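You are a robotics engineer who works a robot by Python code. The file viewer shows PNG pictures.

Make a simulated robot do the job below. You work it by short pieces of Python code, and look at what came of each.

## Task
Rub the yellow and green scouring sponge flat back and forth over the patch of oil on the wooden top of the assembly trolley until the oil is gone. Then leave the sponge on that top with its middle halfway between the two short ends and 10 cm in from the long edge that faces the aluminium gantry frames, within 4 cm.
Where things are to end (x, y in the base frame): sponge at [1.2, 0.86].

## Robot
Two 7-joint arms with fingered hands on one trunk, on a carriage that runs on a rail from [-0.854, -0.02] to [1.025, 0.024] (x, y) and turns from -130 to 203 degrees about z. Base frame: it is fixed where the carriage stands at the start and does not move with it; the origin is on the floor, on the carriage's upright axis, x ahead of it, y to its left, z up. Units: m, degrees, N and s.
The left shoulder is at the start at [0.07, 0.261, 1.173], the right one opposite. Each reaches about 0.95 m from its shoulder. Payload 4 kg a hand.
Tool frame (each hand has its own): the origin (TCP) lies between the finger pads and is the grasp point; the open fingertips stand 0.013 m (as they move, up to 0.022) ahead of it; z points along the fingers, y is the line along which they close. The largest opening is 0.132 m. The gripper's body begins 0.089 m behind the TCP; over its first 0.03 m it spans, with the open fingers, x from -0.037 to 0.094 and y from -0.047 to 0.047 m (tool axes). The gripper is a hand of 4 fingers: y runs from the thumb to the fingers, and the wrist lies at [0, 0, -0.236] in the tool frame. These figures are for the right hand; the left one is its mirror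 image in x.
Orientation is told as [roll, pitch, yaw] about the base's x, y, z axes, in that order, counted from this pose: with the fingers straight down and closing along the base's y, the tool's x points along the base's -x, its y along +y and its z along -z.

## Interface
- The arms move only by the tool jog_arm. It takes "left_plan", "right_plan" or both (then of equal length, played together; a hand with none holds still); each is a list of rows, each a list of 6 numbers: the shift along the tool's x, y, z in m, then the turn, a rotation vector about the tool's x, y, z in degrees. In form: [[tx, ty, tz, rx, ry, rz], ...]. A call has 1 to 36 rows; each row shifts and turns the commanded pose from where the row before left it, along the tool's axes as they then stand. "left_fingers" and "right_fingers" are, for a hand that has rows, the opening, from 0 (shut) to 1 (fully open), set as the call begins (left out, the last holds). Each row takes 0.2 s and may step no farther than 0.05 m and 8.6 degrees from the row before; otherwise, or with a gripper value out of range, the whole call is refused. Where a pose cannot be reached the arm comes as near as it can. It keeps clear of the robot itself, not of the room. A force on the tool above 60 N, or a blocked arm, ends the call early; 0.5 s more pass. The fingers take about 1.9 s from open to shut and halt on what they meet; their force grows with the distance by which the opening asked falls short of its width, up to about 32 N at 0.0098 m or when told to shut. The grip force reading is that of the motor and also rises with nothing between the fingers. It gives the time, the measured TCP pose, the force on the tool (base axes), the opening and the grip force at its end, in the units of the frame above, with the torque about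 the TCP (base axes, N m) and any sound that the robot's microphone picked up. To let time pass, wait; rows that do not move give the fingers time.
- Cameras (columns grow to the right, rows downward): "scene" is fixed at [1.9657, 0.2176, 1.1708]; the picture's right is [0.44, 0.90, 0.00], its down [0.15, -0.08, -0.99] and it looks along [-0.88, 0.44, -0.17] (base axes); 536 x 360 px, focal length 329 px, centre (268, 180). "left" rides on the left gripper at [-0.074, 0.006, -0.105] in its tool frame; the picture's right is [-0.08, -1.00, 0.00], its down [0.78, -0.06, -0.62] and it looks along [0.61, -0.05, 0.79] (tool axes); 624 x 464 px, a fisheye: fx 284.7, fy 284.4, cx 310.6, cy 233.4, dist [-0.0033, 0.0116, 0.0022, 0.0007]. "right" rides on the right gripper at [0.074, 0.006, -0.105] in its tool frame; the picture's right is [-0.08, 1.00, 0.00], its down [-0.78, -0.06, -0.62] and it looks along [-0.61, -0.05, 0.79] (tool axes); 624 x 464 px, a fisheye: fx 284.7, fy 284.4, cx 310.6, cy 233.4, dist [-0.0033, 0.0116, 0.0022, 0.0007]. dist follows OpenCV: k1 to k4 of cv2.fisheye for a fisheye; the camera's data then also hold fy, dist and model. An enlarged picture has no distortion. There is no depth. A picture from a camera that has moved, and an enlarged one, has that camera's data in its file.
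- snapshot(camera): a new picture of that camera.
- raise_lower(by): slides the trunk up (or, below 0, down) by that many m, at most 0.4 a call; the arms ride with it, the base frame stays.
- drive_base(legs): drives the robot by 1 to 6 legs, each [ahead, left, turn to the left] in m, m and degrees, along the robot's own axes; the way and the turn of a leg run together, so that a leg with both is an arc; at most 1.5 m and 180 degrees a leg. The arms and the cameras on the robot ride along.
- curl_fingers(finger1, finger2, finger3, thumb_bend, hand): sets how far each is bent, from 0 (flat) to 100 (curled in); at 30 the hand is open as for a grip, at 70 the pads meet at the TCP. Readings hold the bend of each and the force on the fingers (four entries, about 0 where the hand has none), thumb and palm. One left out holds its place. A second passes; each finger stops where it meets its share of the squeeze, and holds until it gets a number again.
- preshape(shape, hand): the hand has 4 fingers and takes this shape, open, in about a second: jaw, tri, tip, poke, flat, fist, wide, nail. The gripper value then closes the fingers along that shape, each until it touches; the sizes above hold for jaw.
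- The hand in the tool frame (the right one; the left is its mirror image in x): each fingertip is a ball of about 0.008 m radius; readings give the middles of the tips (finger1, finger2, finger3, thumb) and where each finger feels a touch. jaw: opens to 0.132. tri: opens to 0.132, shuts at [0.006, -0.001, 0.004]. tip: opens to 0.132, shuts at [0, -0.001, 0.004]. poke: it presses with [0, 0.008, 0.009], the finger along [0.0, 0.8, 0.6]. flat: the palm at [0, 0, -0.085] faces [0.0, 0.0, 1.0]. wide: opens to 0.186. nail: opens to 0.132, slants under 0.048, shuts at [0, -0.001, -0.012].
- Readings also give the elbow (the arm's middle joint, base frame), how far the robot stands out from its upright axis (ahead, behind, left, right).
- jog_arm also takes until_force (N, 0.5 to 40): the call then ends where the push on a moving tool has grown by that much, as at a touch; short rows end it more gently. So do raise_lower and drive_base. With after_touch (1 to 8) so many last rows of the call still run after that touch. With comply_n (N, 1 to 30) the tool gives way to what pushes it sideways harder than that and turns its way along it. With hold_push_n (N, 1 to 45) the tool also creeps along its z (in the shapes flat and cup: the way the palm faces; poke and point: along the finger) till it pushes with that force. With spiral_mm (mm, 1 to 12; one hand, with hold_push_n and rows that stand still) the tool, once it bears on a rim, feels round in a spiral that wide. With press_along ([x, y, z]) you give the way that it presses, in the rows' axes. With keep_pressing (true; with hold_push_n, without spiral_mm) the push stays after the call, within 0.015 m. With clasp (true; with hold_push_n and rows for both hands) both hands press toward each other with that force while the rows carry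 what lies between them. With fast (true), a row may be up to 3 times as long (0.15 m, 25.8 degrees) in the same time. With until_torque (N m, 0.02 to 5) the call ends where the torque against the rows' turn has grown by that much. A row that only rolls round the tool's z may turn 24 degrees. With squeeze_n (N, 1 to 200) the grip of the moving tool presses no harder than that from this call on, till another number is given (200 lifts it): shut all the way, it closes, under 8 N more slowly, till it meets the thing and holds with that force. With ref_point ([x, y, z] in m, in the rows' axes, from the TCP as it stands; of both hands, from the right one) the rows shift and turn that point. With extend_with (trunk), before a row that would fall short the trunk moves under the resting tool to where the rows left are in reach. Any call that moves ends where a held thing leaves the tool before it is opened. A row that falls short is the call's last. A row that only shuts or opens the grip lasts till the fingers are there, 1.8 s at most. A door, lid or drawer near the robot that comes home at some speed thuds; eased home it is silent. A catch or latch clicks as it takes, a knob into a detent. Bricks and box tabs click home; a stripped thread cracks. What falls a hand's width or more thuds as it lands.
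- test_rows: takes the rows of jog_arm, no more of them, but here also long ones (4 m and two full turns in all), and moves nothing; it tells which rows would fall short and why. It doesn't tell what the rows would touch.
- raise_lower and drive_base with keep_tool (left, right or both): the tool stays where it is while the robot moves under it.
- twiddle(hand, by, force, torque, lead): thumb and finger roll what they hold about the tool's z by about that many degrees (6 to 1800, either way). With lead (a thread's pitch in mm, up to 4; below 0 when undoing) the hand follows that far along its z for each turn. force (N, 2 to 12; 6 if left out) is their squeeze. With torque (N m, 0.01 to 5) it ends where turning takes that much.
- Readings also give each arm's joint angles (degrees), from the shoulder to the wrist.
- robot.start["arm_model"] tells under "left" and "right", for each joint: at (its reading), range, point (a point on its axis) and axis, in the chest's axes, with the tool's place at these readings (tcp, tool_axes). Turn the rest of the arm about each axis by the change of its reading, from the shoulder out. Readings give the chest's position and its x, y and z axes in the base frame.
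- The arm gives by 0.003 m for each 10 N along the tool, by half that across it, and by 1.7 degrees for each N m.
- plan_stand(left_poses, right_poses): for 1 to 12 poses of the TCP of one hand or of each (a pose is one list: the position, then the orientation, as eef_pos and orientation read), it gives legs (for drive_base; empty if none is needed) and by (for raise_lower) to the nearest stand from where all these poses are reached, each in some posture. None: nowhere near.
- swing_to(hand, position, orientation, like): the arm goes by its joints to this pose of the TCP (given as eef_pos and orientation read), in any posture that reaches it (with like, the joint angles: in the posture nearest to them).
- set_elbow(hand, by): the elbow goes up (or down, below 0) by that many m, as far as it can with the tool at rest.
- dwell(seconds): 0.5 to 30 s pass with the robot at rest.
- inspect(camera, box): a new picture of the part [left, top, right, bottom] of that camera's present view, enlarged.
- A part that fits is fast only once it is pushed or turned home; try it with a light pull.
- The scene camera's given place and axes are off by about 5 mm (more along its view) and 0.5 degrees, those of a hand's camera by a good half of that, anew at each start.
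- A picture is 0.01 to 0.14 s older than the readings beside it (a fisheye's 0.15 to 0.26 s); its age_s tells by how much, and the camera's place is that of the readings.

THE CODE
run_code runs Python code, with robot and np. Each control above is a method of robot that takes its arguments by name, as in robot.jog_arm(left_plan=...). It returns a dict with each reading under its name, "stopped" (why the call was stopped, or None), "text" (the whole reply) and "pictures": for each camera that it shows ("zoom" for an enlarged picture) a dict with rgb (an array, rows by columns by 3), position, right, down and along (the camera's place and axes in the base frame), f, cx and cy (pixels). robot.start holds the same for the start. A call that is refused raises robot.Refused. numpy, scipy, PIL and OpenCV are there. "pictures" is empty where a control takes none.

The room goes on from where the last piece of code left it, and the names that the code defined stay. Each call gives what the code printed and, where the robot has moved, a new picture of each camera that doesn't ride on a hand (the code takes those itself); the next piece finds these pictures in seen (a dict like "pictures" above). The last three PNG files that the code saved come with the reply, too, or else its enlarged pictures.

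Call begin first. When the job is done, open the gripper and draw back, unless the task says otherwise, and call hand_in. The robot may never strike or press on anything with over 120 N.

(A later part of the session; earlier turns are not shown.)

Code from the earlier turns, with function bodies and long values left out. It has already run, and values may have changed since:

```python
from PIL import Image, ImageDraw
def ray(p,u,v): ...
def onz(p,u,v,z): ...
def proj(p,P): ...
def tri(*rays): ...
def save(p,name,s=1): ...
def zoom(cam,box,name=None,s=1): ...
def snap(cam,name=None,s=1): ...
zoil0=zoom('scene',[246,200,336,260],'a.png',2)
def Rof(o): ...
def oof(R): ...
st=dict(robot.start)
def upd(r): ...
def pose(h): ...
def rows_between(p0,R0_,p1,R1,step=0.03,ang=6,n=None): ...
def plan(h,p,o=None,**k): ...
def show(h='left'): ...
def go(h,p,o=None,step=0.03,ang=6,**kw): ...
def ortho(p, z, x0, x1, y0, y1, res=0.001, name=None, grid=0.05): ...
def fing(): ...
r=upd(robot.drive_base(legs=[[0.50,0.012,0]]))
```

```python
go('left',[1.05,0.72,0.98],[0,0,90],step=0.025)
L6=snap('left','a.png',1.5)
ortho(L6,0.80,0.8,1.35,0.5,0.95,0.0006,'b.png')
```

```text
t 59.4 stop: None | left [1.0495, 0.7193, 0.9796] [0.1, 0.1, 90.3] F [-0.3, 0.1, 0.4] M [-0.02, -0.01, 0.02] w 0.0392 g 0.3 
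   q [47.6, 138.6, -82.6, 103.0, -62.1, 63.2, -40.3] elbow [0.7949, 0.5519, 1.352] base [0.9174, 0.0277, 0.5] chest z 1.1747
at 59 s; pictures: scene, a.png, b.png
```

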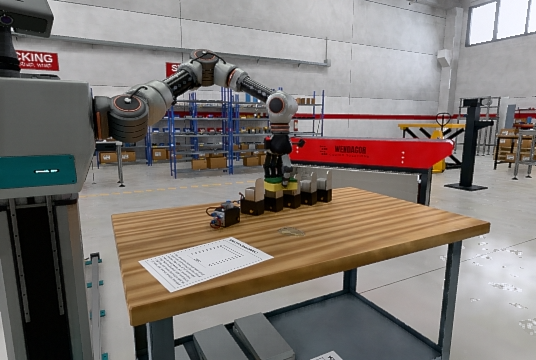

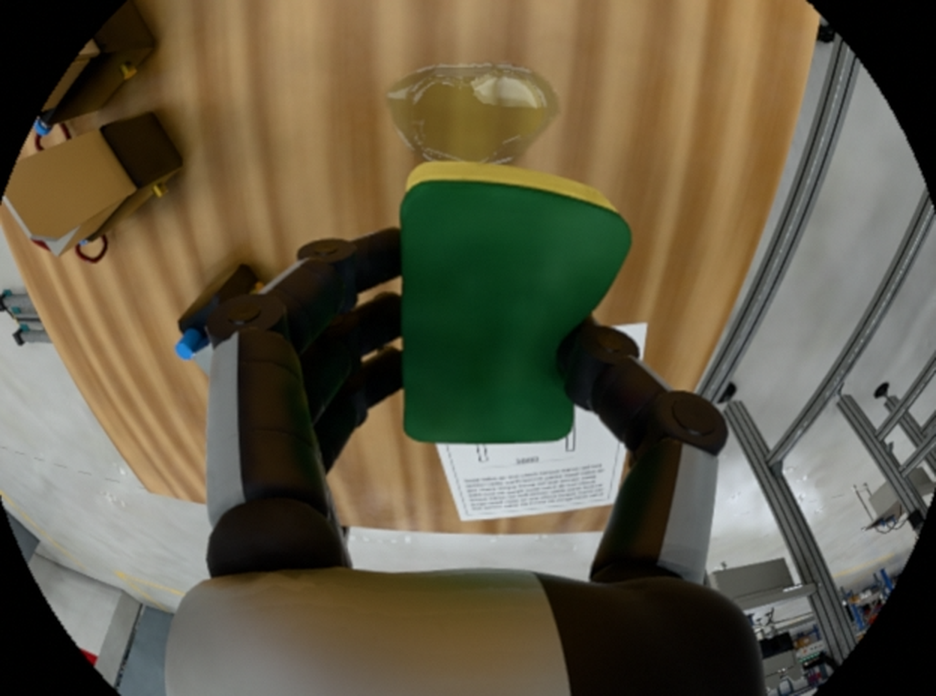

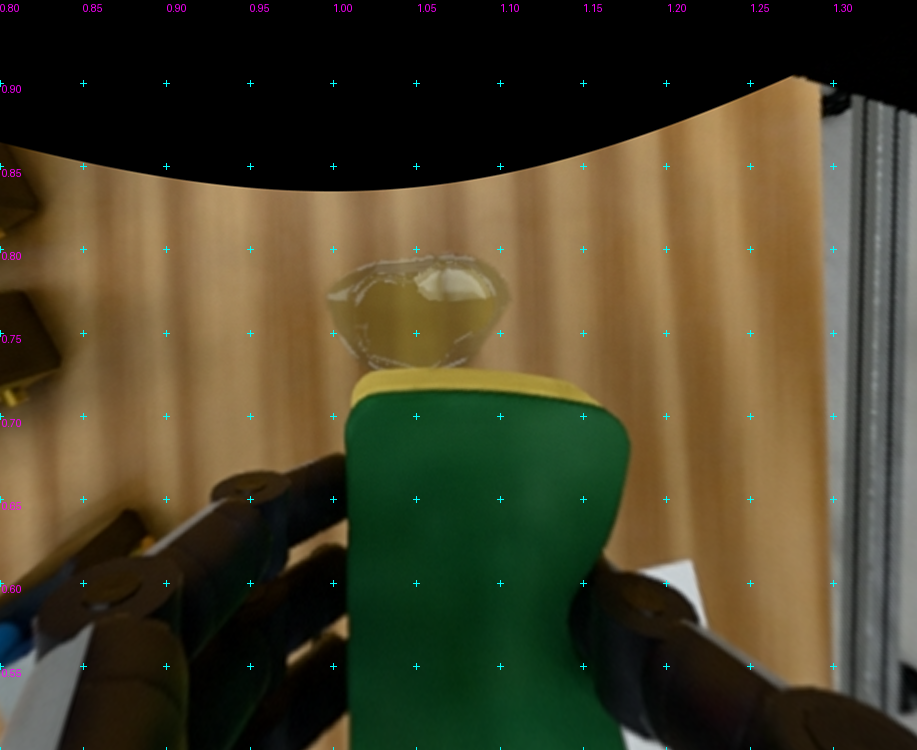

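```python
go('left',[1.05,0.73,0.90],[0,0,90],step=0.02)
go('left',[1.05,0.76,0.84],[0,0,90],step=0.015)
rows=plan('left',[1.05,0.76,0.818],[0,0,90])+rows_between(np.array([1.05,0.76,0.818]),Rof([0,0,90]),np.array([1.01,0.84,0.818]),Rof([0,0,90]))+rows_between(np.array([1.01,0.84,0.818]),Rof([0,0,90]),np.array([1.2,0.86,0.818]),Rof([0,0,90]))+rows_between(np.array([1.2,0.86,0.818]),Rof([0,0,90]),np.array([1.01,0.68,0.818]),Rof([0,0,90]))
print(robot.test_rows(left_plan=rows)['text'])
r=upd(robot.jog_arm(left_plan=[[0,0,0.002,0,0,0]]*10,until_force=2.5)); show()
r=upd(robot.jog_arm(left_plan=[[0]*6]*8,hold_push_n=5)); show(); print(r.get('left_mean force')); fing()
snap('left','a.png',1.5)
zoom('scene',[246,190,336,250],'b.png',1.5)
```

```text
t 60.7 stop: None | left [1.0504, 0.73, 0.9007] [-0.1, -0.1, 89.8] F [-0.9, 0.1, -0.5] M [0.0, 0.03, -0.01] w 0.0392 g 0.2 
   q [49.3, 131.5, -91.9, 100.5, -65.9, 54.2, -39.7] elbow [0.8117, 0.5831, 1.3194] base [0.9174, 0.0277, 0.5] chest z 1.1747
t 62.3 stop: None | left [1.0514, 0.7599, 0.8401] [0.0, -0.1, 89.8] F [-0.3, 0.3, 0.4] M [-0.03, -0.01, -0.04] w 0.0392 g 1.3 
   q [51.9, 123.9, -100.0, 92.1, -64.9, 49.2, -43.6] elbow [0.8387, 0.609, 1.2834] base [0.9174, 0.0277, 0.5] chest z 1.1747
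every row is in reach
left fingertips at the last pose, as now bent (base frame): [[0.982, 0.704, 0.811], [0.982, 0.681, 0.811], [0.982, 0.658, 0.812], [1.042, 0.681, 0.814]]
t 64.9 stop: stopped in row 10 (left hand): the force on the tool changed by as much as was asked; the commanded pose now lies on the row's line, as far along as the tool got | left [1.0511, 0.7601, 0.8242] [-0.1, -0.2, 89.8] F [-0.7, 0.2, 0.8] M [0.02, 0.0, 0.01] w 0.0397 g 0.8 
   q [53.3, 122.5, -102.2, 91.4, -65.7, 47.8, -43.2] elbow [0.8405, 0.6145, 1.2746] base [0.9174, 0.0277, 0.5] chest z 1.1723
t 66.7 stop: None | left [1.0512, 0.7605, 0.8213] [-0.1, -0.2, 89.8] F [-0.7, 0.4, 4.5] M [-0.01, 0.03, 0.01] w 0.04 g 0.9 
   q [53.3, 122.2, -102.6, 91.2, -65.7, 47.5, -43.2] elbow [0.8437, 0.6174, 1.2694] base [0.9174, 0.0277, 0.5] chest z 1.1723
[-0.26, -0.1, 2.9]
[59.0, 58.0, 58.0, 57.0] [0.0, 0.0, 0.0, 0.0, 0.1, 0.0] [[-0.0234, 0.0265, 0.006], [-0.0001, 0.0274, 0.006], [0.0232, 0.0274, 0.0053], [-0.0003, -0.0326, 0.0045]]
at 67 s; pictures: scene, a.png, b.png
```

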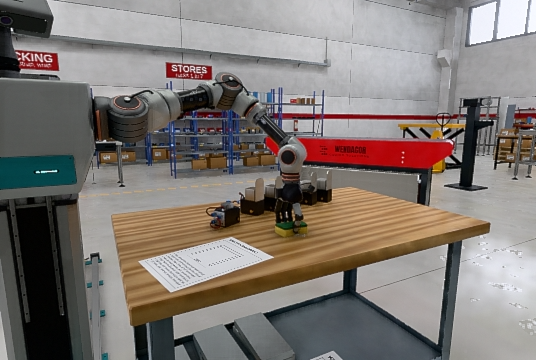

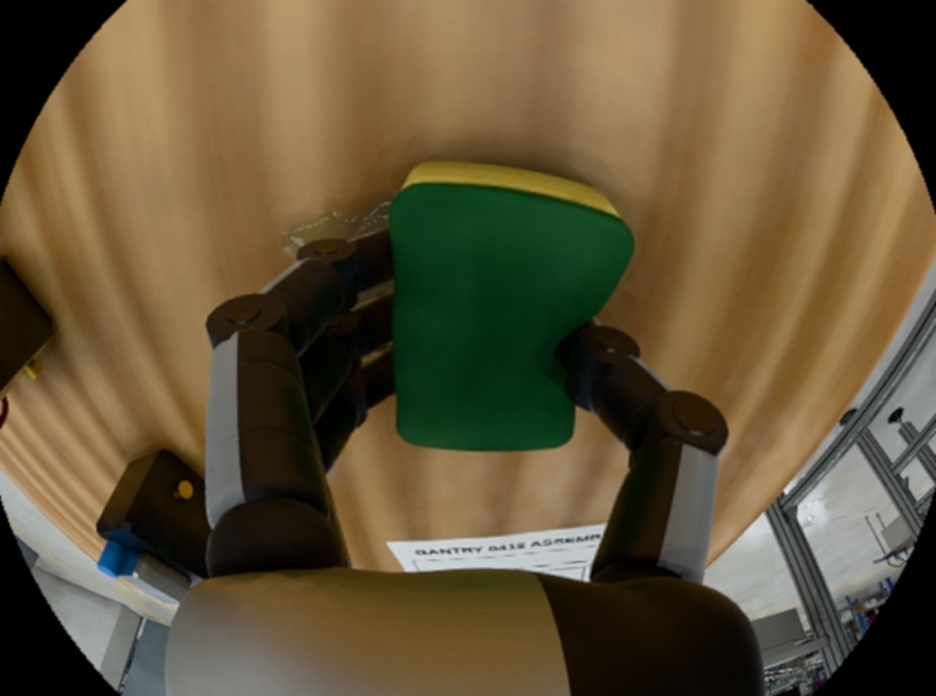

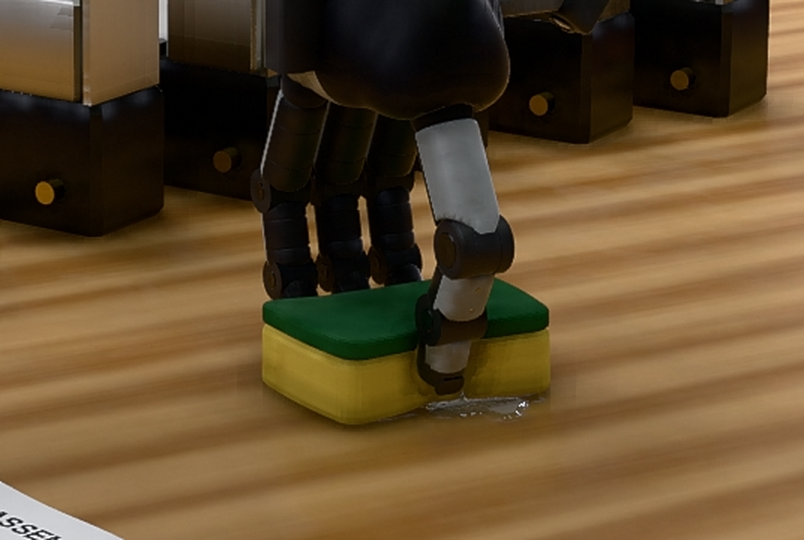

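```python
def rub(pts,F=5,step=0.02):
    p,R=pose('left'); R=Rof([0,0,st['left_orientation'][2]]); cur=p[:2].copy(); rows=[]
    for q in pts:
        q=np.array(q,float); n=max(1,int(np.ceil(np.linalg.norm(q-cur)/step-1e-6)))
        d=R.T@np.append((q-cur)/n,0)
        rows+=[[float(d[0]),float(d[1]),0,0,0,0]]*n; cur=q
    for i in range(0,len(rows),36):
        r=upd(robot.jog_arm(left_plan=rows[i:i+36],hold_push_n=F)); show()
        if r['stopped']: break
    return r
r=rub([(1.05,0.81),(1.05,0.71),(1.05,0.81),(1.05,0.71),(1.05,0.81),(1.05,0.70)])
fing()
snap('left','a.png',1.5)
zoom('scene',[236,190,326,250],'b.png',1.5)
```

```text
t 73.0 stop: None | left [1.0502, 0.7019, 0.8183] [0.0, -0.3, 90.0] F [-0.4, 1.7, 5.5] M [0.0, -0.02, 0.02] w 0.0395 g 0.6 
   q [43.0, 124.8, -99.5, 103.4, -67.4, 38.2, -35.0] elbow [0.8516, 0.606, 1.3077] base [0.9174, 0.0277, 0.5] chest z 1.1723
[58.0, 58.0, 59.0, 57.0] [0.0, 0.0, 0.1, 0.1, 0.0, 0.1] [[-0.0234, 0.0265, 0.006], [-0.0001, 0.0274, 0.006], [0.0227, 0.0267, 0.0048], [-0.0003, -0.0326, 0.0045]]
at 73 s; pictures: scene, a.png, b.png
```

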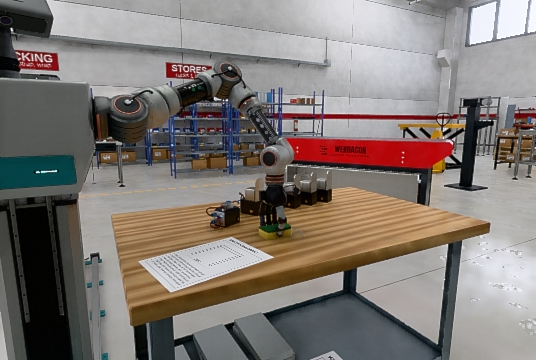

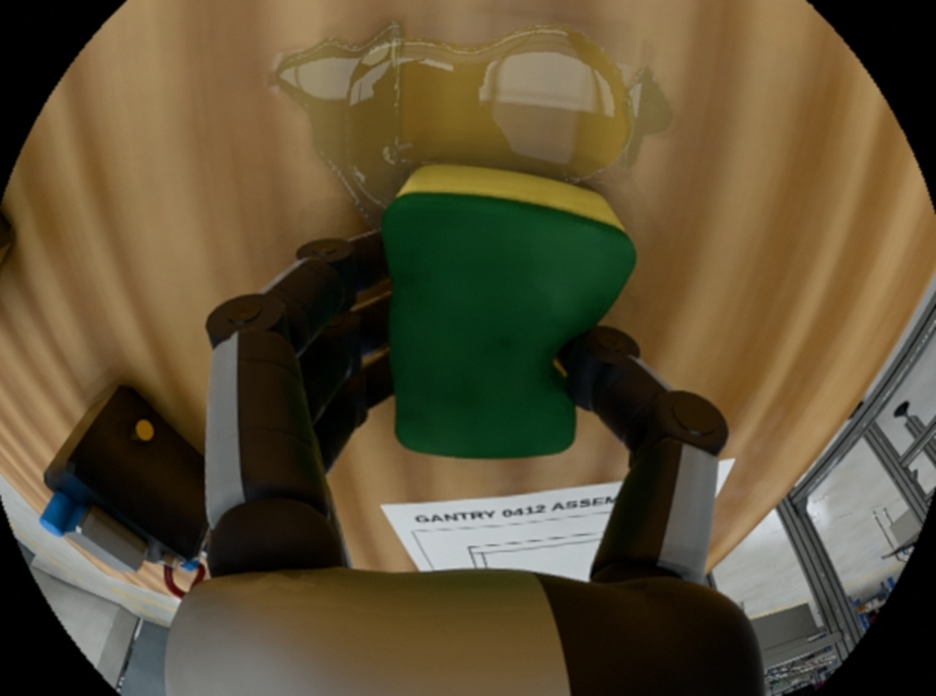

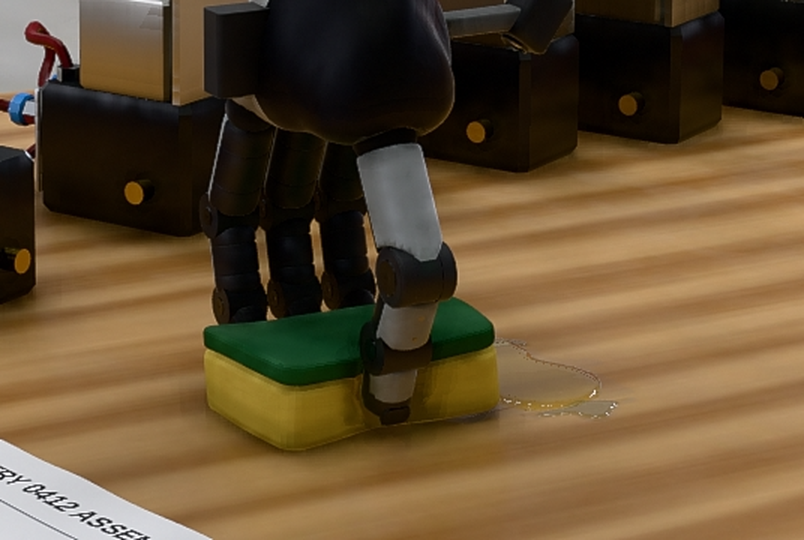

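```python
def look(tag='',z=0.95):
    p,_=pose('left')
    go('left',[p[0],p[1],0.85],[0,0,90],step=0.012)
    go('left',[1.05,0.68,z],[0,0,90],step=0.025)
    L=snap('left','a.png',1.5)
    zs=zoom('scene',[246,200,336,260],'c.png',1.5)
    return L,zs
L7,zs=look()
ortho(L7,0.80,0.93,1.17,0.66,0.84,0.0003,'b.png',0.02)
```

```text
t 73.9 stop: None | left [1.0482, 0.7009, 0.8478] [0.3, 0.3, 89.9] F [0.0, 0.6, -0.1] M [0.01, -0.05, 0.0] w 0.0395 g 0.5 
   q [42.4, 128.2, -96.2, 105.0, -65.6, 42.1, -36.5] elbow [0.8427, 0.5932, 1.3212] base [0.9174, 0.0277, 0.5] chest z 1.1723
t 75.4 stop: None | left [1.0514, 0.6793, 0.9492] [-0.3, 0.2, 89.9] F [0.3, -0.4, -0.1] M [-0.02, 0.01, 0.0] w 0.0395 g 0.8 
   q [40.7, 140.4, -85.3, 111.7, -60.5, 52.0, -37.9] elbow [0.8135, 0.5454, 1.3778] base [0.9174, 0.0277, 0.5] chest z 1.1723
at 75 s; pictures: scene, a.png, c.png, b.png
```

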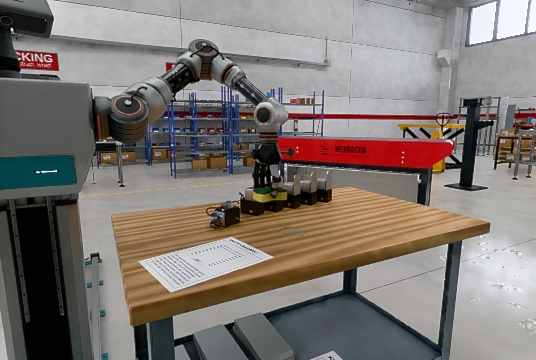

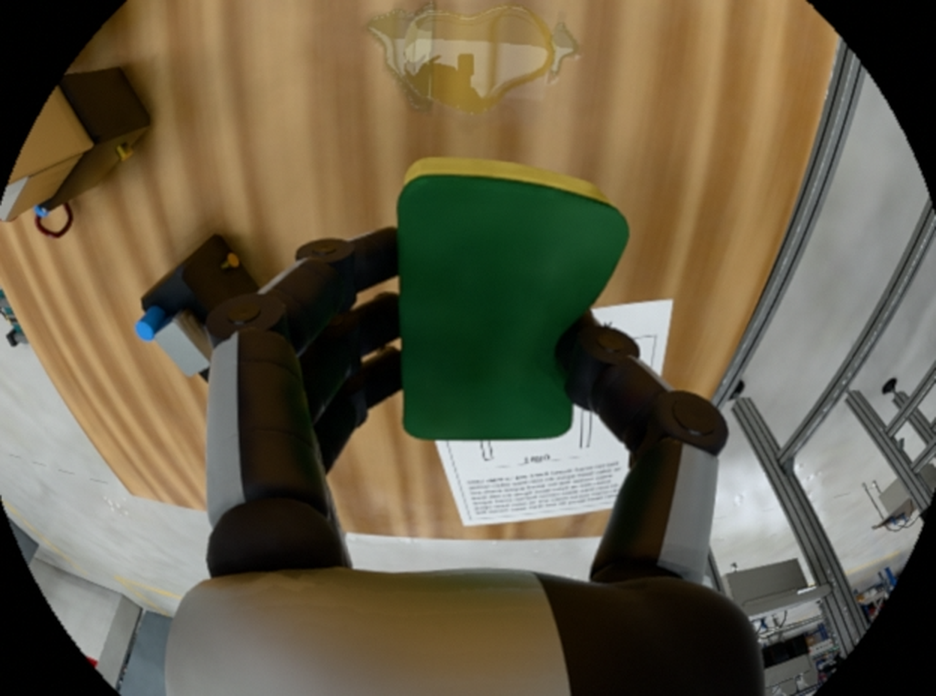

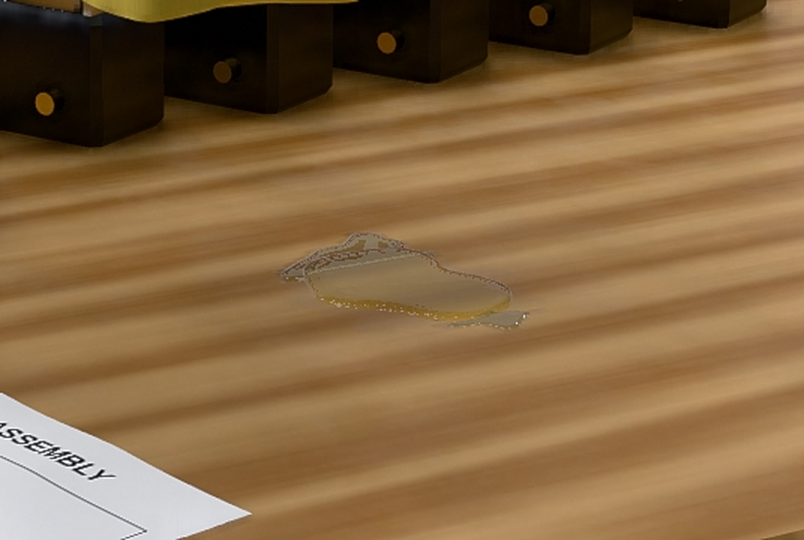

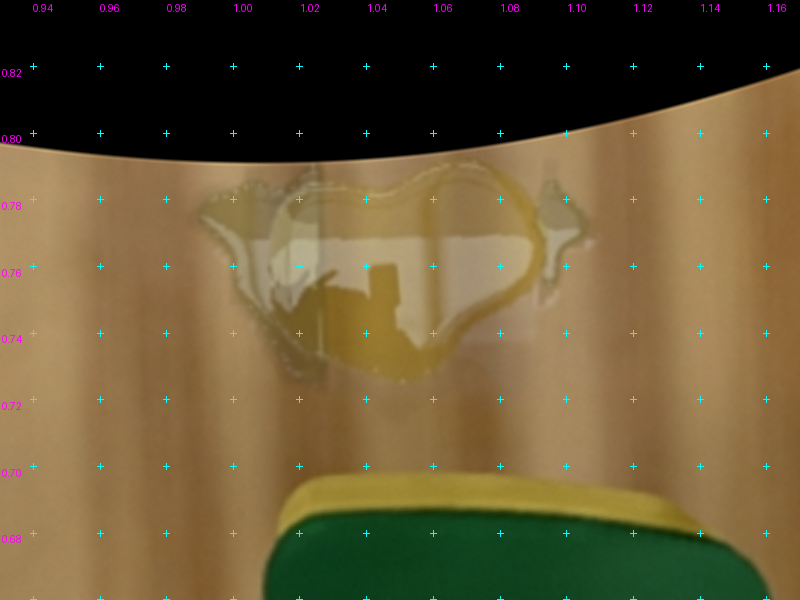

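```python
def down(x,y,F=5,yaw=90):
    go('left',[x,y,0.84],[0,0,yaw],step=0.02)
    go('left',[x,y,0.826],[0,0,yaw],step=0.005)
    r=upd(robot.jog_arm(left_plan=[[0]*6]*6,hold_push_n=F)); show()
down(1.01,0.71)
for x in (1.01,1.03,1.05,1.07,1.09):
    r=rub([(x,0.71),(x,0.81),(x,0.71),(x,0.81),(x,0.71),(x,0.81),(x,0.71)])
    if r['stopped'] or st['left_eef_pos'][2]<0.8155: break
L8,zs=look(z=0.98)
ortho(L8,0.80,0.93,1.17,0.66,0.84,0.0003,'b.png',0.02)
```

```text
t 77.1 stop: None | left [1.0105, 0.7106, 0.8377] [-0.1, -0.2, 90.3] F [-0.3, 0.2, -0.4] M [-0.01, 0.03, -0.01] w 0.0395 g 0.2 
   q [46.8, 130.8, -103.3, 103.8, -65.3, 40.4, -41.9] elbow [0.817, 0.5852, 1.3177] base [0.9174, 0.0277, 0.5] chest z 1.172
t 78.1 stop: None | left [1.0097, 0.7094, 0.8268] [0.0, 0.0, 89.9] F [0.1, -0.5, 0.7] M [0.02, -0.02, -0.01] w 0.0395 g 1.0 
   q [47.2, 129.5, -104.6, 103.1, -65.3, 39.6, -42.4] elbow [0.8229, 0.5884, 1.3115] base [0.9174, 0.0277, 0.5] chest z 1.172
t 79.5 stop: None | left [1.0085, 0.7091, 0.8239] [0.0, 0.0, 89.9] F [-0.1, -0.3, 1.4] M [0.02, -0.01, 0.03] w 0.0395 g 0.6 
   q [47.3, 128.9, -105.4, 102.9, -65.5, 38.8, -42.3] elbow [0.8247, 0.5927, 1.3095] base [0.9174, 0.0277, 0.5] chest z 1.172
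t 86.2 stop: None | left [1.0101, 0.7124, 0.8181] [0.1, -0.1, 89.8] F [0.1, 1.9, 5.4] M [0.06, -0.02, -0.03] w 0.0397 g 0.3 
   q [42.7, 127.7, -104.9, 102.7, -61.6, 35.1, -44.4] elbow [0.8383, 0.5951, 1.3172] base [0.9174, 0.0277, 0.5] chest z 1.172
t 93.1 stop: None | left [1.0314, 0.71, 0.8183] [0.2, -0.1, 89.8] F [0.6, 1.3, 5.4] M [0.01, 0.0, -0.03] w 0.0402 g 1.0 
   q [36.7, 125.7, -100.8, 103.1, -58.7, 33.0, -43.5] elbow [0.8654, 0.6034, 1.3221] base [0.9174, 0.0277, 0.5] chest z 1.172
t 99.7 stop: None | left [1.0494, 0.7106, 0.8181] [0.1, -0.3, 89.9] F [-0.3, 3.1, 5.1] M [-0.03, -0.02, 0.04] w 0.0402 g 1.9 
   q [31.7, 124.2, -96.9, 102.9, -56.4, 31.8, -42.8] elbow [0.8855, 0.607, 1.3258] base [0.9174, 0.0277, 0.5] chest z 1.172
t 106.6 stop: None | left [1.0705, 0.7083, 0.8182] [0.1, -0.3, 89.9] F [-0.1, 1.7, 3.6] M [0.06, 0.0, -0.02] w 0.0402 g 1.5 
   q [27.1, 122.7, -92.3, 102.6, -54.9, 31.4, -41.3] elbow [0.9025, 0.6137, 1.3261] base [0.9174, 0.0277, 0.5] chest z 1.172
t 113.2 stop: None | left [1.089, 0.7101, 0.8182] [0.0, -0.2, 89.8] F [-0.1, 3.0, 5.2] M [0.02, 0.04, 0.02] w 0.0403 g 1.0 
   q [23.4, 121.3, -88.0, 101.5, -53.7, 31.8, -40.2] elbow [0.9169, 0.6179, 1.3267] base [0.9174, 0.0277, 0.5] chest z 1.172
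t 114.2 stop: None | left [1.0877, 0.7106, 0.8507] [0.1, 0.1, 89.8] F [0.1, -0.5, -0.1] M [0.02, -0.02, 0.01] w 0.0403 g 1.7 
   q [24.3, 125.3, -86.7, 103.1, -52.4, 35.2, -41.5] elbow [0.9105, 0.6067, 1.3433] base [0.9174, 0.0277, 0.5] chest z 1.172
t 116.0 stop: None | left [1.0521, 0.6811, 0.9764] [0.0, 0.0, 90.3] F [-0.2, 0.7, 0.1] M [0.03, 0.01, 0.0] w 0.0403 g 0.9 
   q [29.5, 145.0, -83.8, 112.7, -48.1, 46.8, -46.6] elbow [0.8473, 0.5226, 1.4242] base [0.9174, 0.0277, 0.5] chest z 1.172
at 116 s; pictures: scene, a.png, c.png, b.png
```

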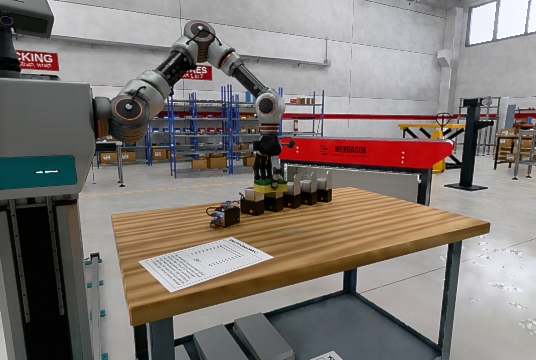

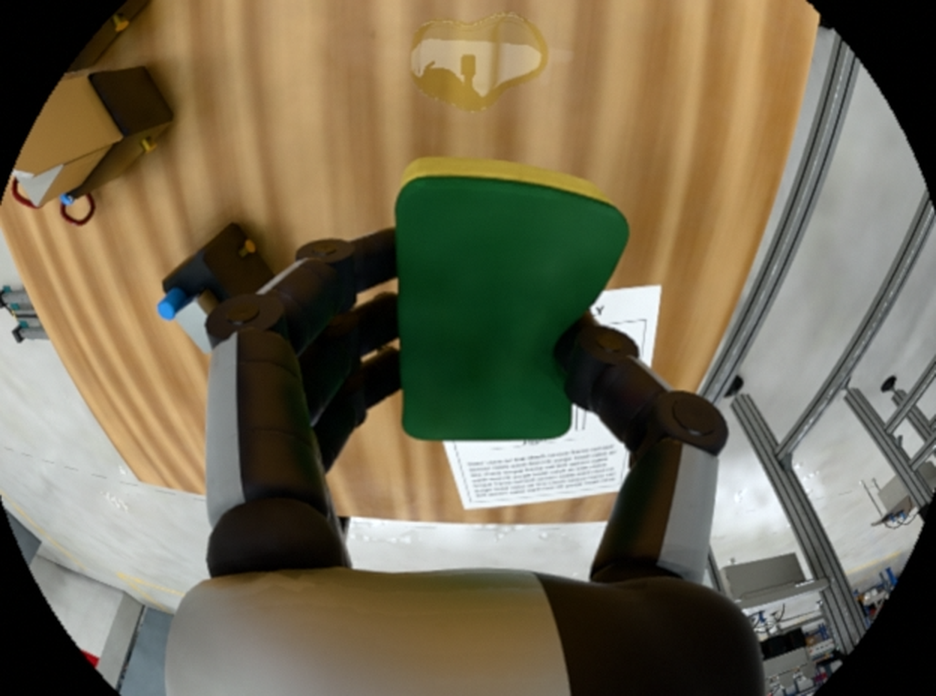

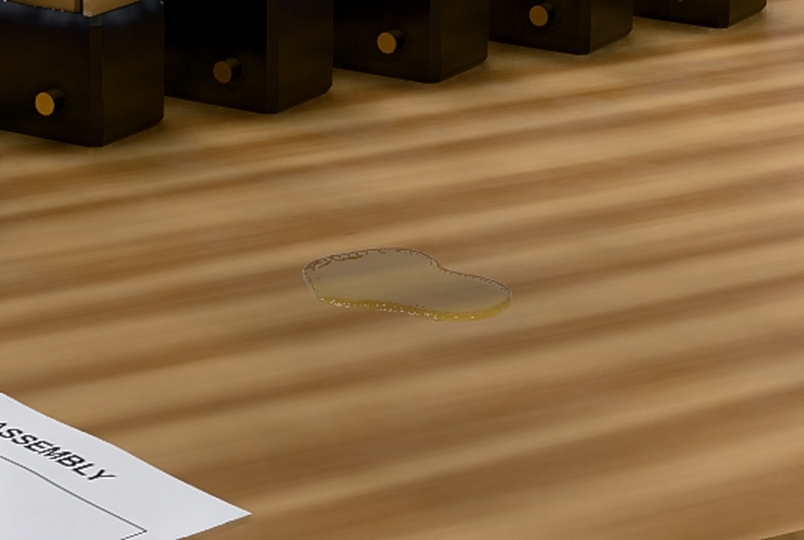

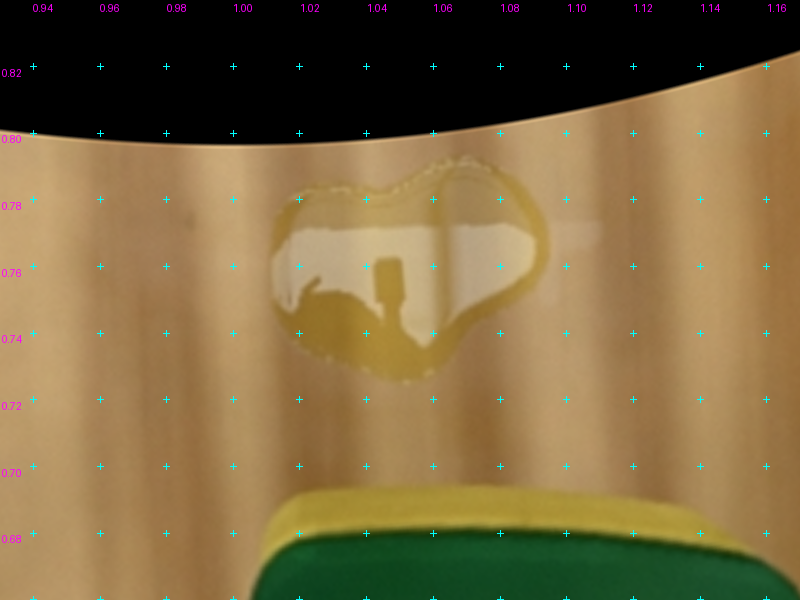

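```python
go('left',[1.05,0.715,0.98],[0,0,90],step=0.02)
za=zoom('left',[245,15,385,115],'a.png',1.5)
zb=zoom('scene',[269,217,314,247],'b.png',1.5)
```

```text
t 116.8 stop: None | left [1.0481, 0.7173, 0.9813] [0.0, 0.2, 89.8] F [0.5, 0.3, -0.6] M [0.0, 0.02, 0.0] w 0.0403 g 1.2 
   q [30.8, 142.4, -84.2, 105.6, -46.6, 50.6, -50.9] elbow [0.8489, 0.5358, 1.4103] base [0.9174, 0.0277, 0.5] chest z 1.172
at 117 s; pictures: scene, a.png, b.png
```

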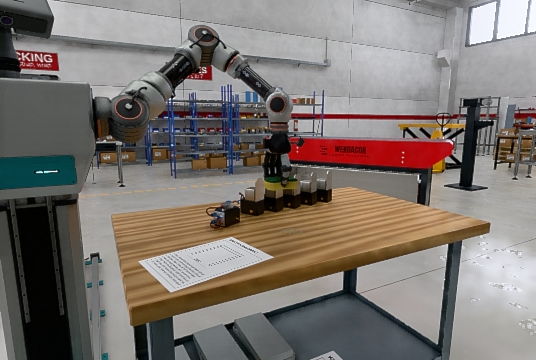

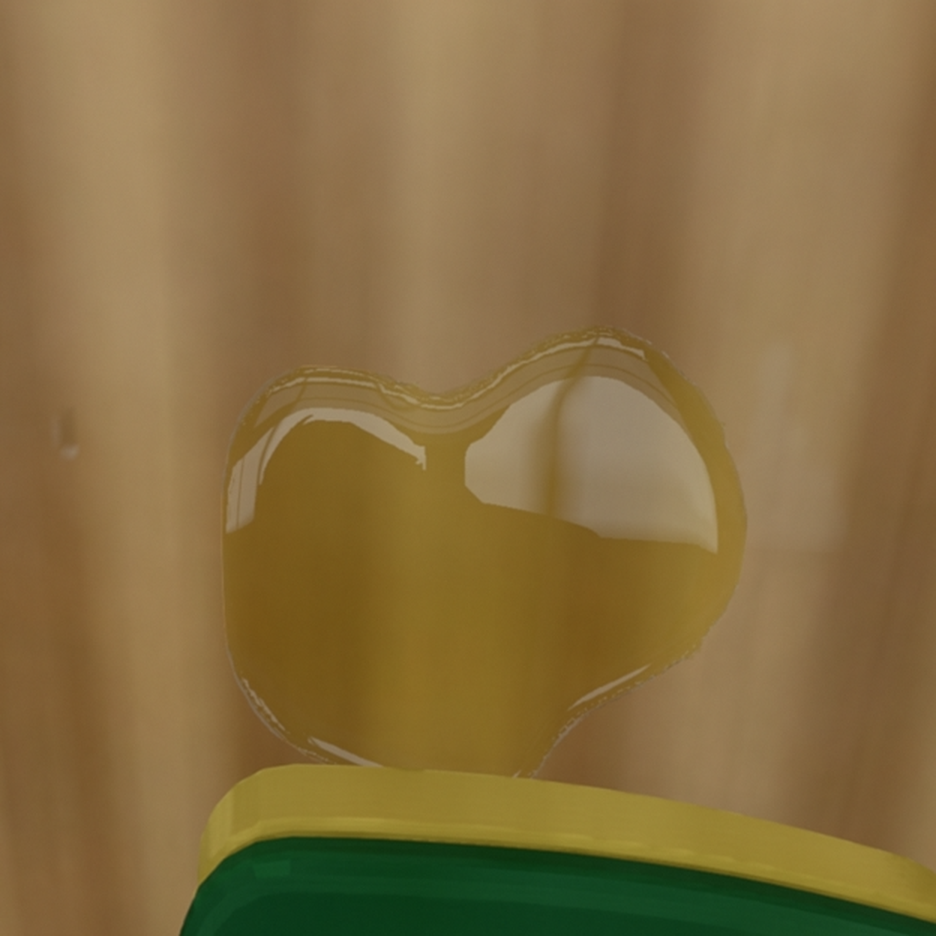

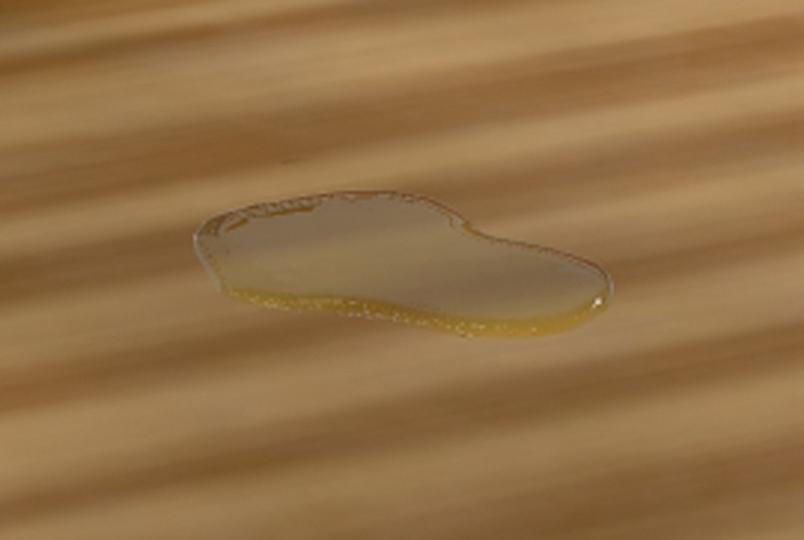

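```python
down(0.98,0.76,F=6)
for x in (0.98,1.0,1.025,1.045,1.065,1.10):
    r=rub([(x,0.70),(x,0.84),(x,0.70),(x,0.84),(x,0.70)],F=6,step=0.025)
    if r['stopped'] or st['left_eef_pos'][2]<0.8152: break
snap('left','d.png',1.5)
def look2(name='a.png'):
    p,_=pose('left')
    go('left',[p[0],p[1],0.85],[0,0,90],step=0.012)
    go('left',[1.05,0.705,0.98],[0,0,90],step=0.025)
    snap('left','c.png',1.5)
    return zoom('left',[235,5,395,115],name,1.5),zoom('scene',[261,212,321,252],'b.png',1.5)
za2,zb2=look2()
```

```text
t 119.2 stop: None | left [0.9802, 0.7556, 0.8427] [0.0, 0.0, 89.9] F [0.3, 0.9, -0.4] M [-0.02, 0.03, 0.01] w 0.0403 g 1.6 
   q [41.8, 129.8, -107.0, 96.1, -49.9, 37.9, -59.4] elbow [0.832, 0.5905, 1.3284] base [0.9174, 0.0277, 0.5] chest z 1.1728
t 120.2 stop: None | left [0.9802, 0.7596, 0.8256] [0.0, 0.1, 89.9] F [-0.2, -0.9, 0.2] M [-0.03, -0.01, 0.01] w 0.0403 g 2.0 
   q [43.0, 127.6, -109.1, 94.4, -49.7, 36.6, -59.9] elbow [0.8377, 0.5991, 1.3154] base [0.9174, 0.0277, 0.5] chest z 1.1728
t 121.6 stop: None | left [0.9803, 0.7585, 0.8213] [0.0, 0.0, 89.9] F [-1.0, -0.1, 2.9] M [0.03, 0.05, 0.0] w 0.0403 g 1.4 
   q [43.1, 127.2, -109.5, 94.3, -49.7, 36.1, -59.8] elbow [0.8399, 0.5959, 1.3126] base [0.9174, 0.0277, 0.5] chest z 1.1728
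t 127.5 stop: None | left [0.9797, 0.7006, 0.8174] [-0.1, -0.3, 90.0] F [-0.5, 3.3, 6.2] M [0.0, -0.02, -0.05] w 0.04 g 1.2 
   q [36.3, 129.6, -108.7, 106.0, -52.6, 26.9, -53.6] elbow [0.8483, 0.59, 1.3382] base [0.9174, 0.0277, 0.5] chest z 1.1728
t 133.0 stop: None | left [1.0008, 0.7008, 0.8181] [-0.1, -0.3, 90.0] F [-0.4, 1.5, 5.1] M [0.05, 0.01, 0.0] w 0.04 g 1.8 
   q [32.4, 127.9, -104.9, 106.1, -51.3, 26.3, -51.9] elbow [0.8687, 0.5953, 1.3407] base [0.9174, 0.0277, 0.5] chest z 1.1728
t 138.5 stop: None | left [1.0254, 0.7001, 0.8167] [-0.1, -0.3, 89.9] F [-0.4, 3.7, 5.9] M [-0.02, 0.01, 0.02] w 0.04 g 1.5 
   q [27.9, 126.1, -100.1, 106.1, -50.5, 25.9, -49.2] elbow [0.8885, 0.5998, 1.3434] base [0.9174, 0.0277, 0.5] chest z 1.1728
t 144.0 stop: None | left [1.045, 0.7005, 0.8172] [-0.1, -0.3, 89.9] F [0.6, 3.0, 6.9] M [0.01, -0.02, 0.02] w 0.04 g 1.5 
   q [24.4, 124.8, -95.9, 105.8, -49.9, 25.9, -47.2] elbow [0.9051, 0.6058, 1.3435] base [0.9174, 0.0277, 0.5] chest z 1.1725
t 149.5 stop: None | left [1.0656, 0.7002, 0.8168] [0.0, -0.4, 90.2] F [0.7, 2.4, 6.6] M [0.04, 0.0, -0.03] w 0.04 g 1.5 
   q [20.9, 123.6, -91.5, 105.2, -49.7, 26.2, -44.6] elbow [0.916, 0.6103, 1.3415] base [0.9174, 0.0277, 0.5] chest z 1.1725
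t 155.1 stop: None | left [1.0989, 0.6983, 0.8162] [0.0, -0.5, 90.1] F [-0.3, 3.1, 6.6] M [0.03, 0.01, 0.01] w 0.0401 g 2.3 
   q [15.7, 121.6, -83.8, 103.7, -50.3, 27.7, -40.1] elbow [0.9426, 0.6168, 1.3343] base [0.9174, 0.0277, 0.5] chest z 1.1725
t 156.2 stop: None | left [1.0986, 0.6993, 0.8486] [-0.2, 0.4, 90.1] F [-0.5, -1.0, -0.2] M [-0.01, -0.01, 0.01] w 0.0399 g 2.2 
   q [18.5, 125.6, -83.9, 105.0, -48.2, 31.7, -42.6] elbow [0.9248, 0.6026, 1.3563] base [0.9174, 0.0277, 0.5] chest z 1.1723
t 157.8 stop: None | left [1.0489, 0.7055, 0.9787] [0.1, 0.1, 90.1] F [0.8, 0.3, 0.0] M [-0.01, 0.02, 0.01] w 0.0399 g 1.6 
   q [27.0, 143.7, -84.8, 108.2, -43.4, 47.0, -52.5] elbow [0.8596, 0.5299, 1.4261] base [0.9174, 0.0277, 0.5] chest z 1.1723
at 158 s; pictures: scene, c.png, a.png, b.png
```

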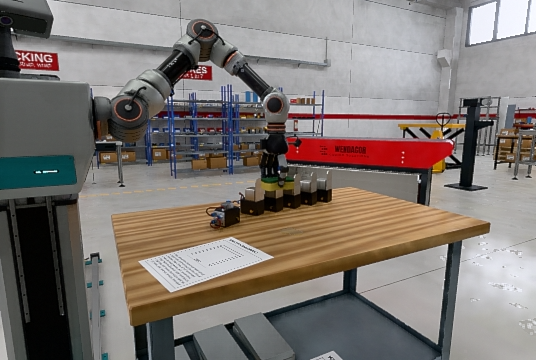

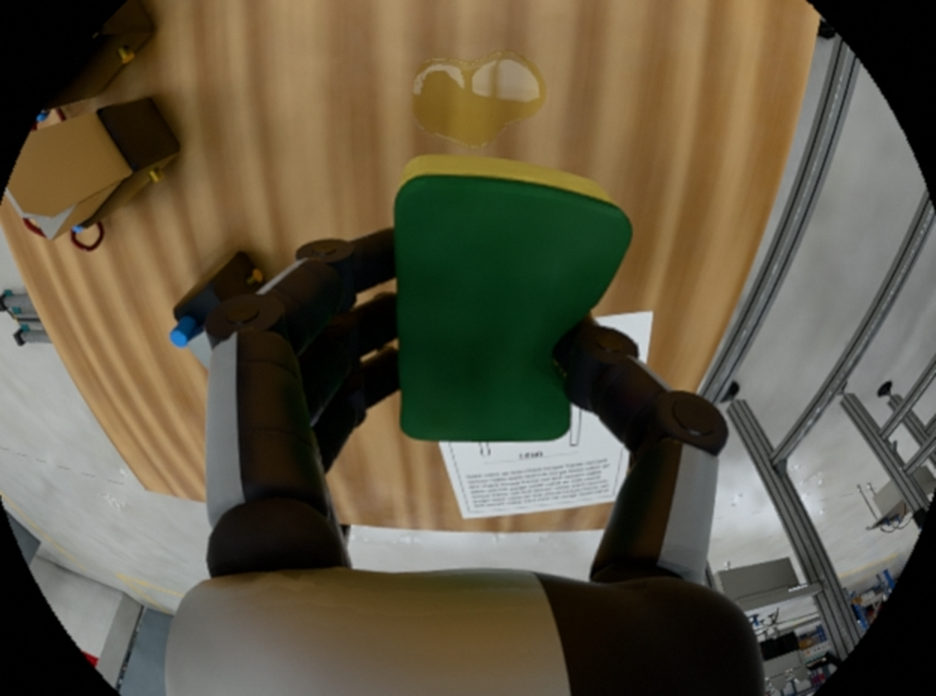

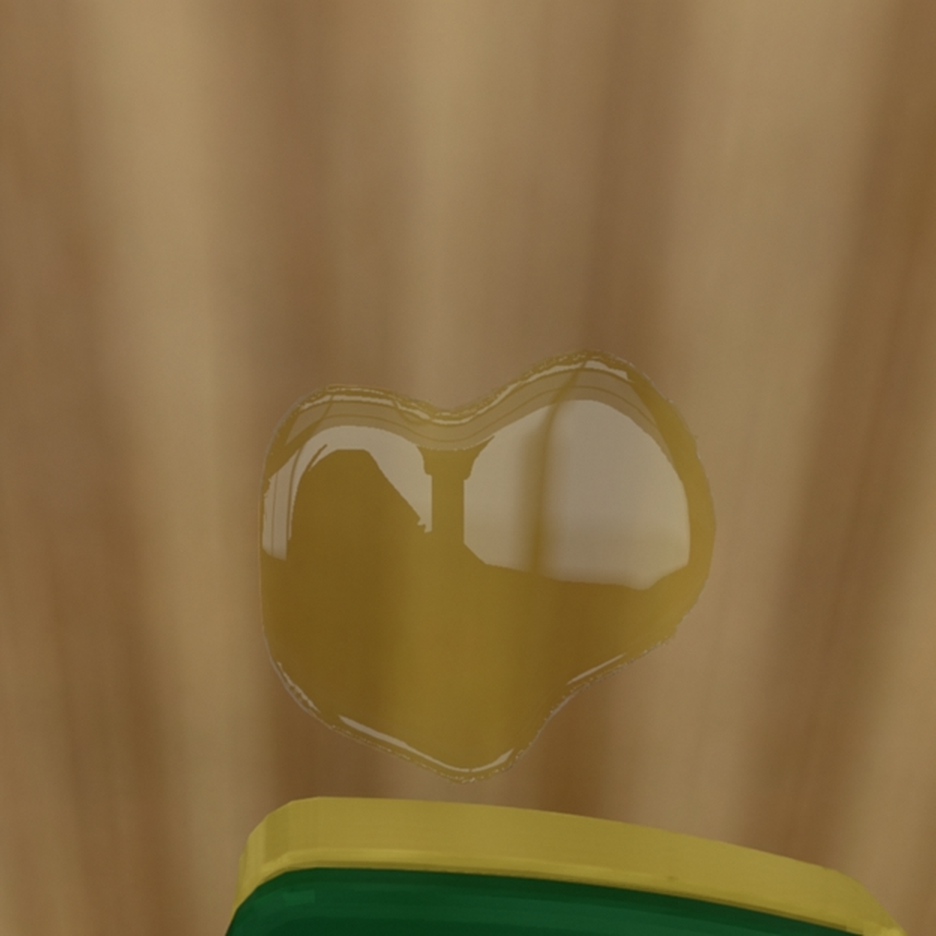

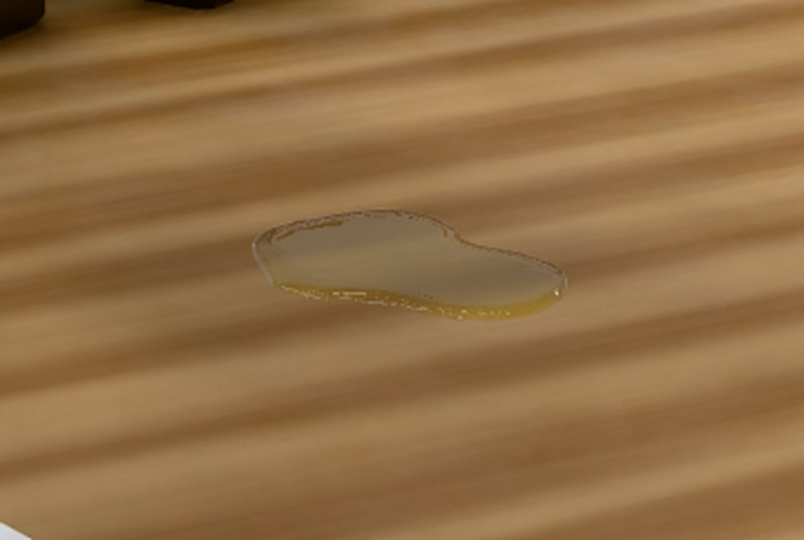

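```python
z1=zoom('scene',[246,200,336,260])
A=np.vstack([zoil0['rgb'][140:240,170:380],z1['rgb'][140:240,170:380]])
Image.fromarray(A).resize((210*5,200*5),Image.LANCZOS).save('a.png')
o1=ortho(za,0.80,0.98,1.12,0.71,0.81,0.00025); o2=ortho(za2,0.80,0.98,1.12,0.71,0.81,0.00025); o0=ortho(L6,0.80,0.98,1.12,0.71,0.81,0.00025)
Image.fromarray(np.vstack([np.hstack([o0,o1]),np.hstack([o2,(o1/2+o2/2).astype(np.uint8)])])).save('b.png')
```

```text
at 158 s; pictures: a.png, b.png
```

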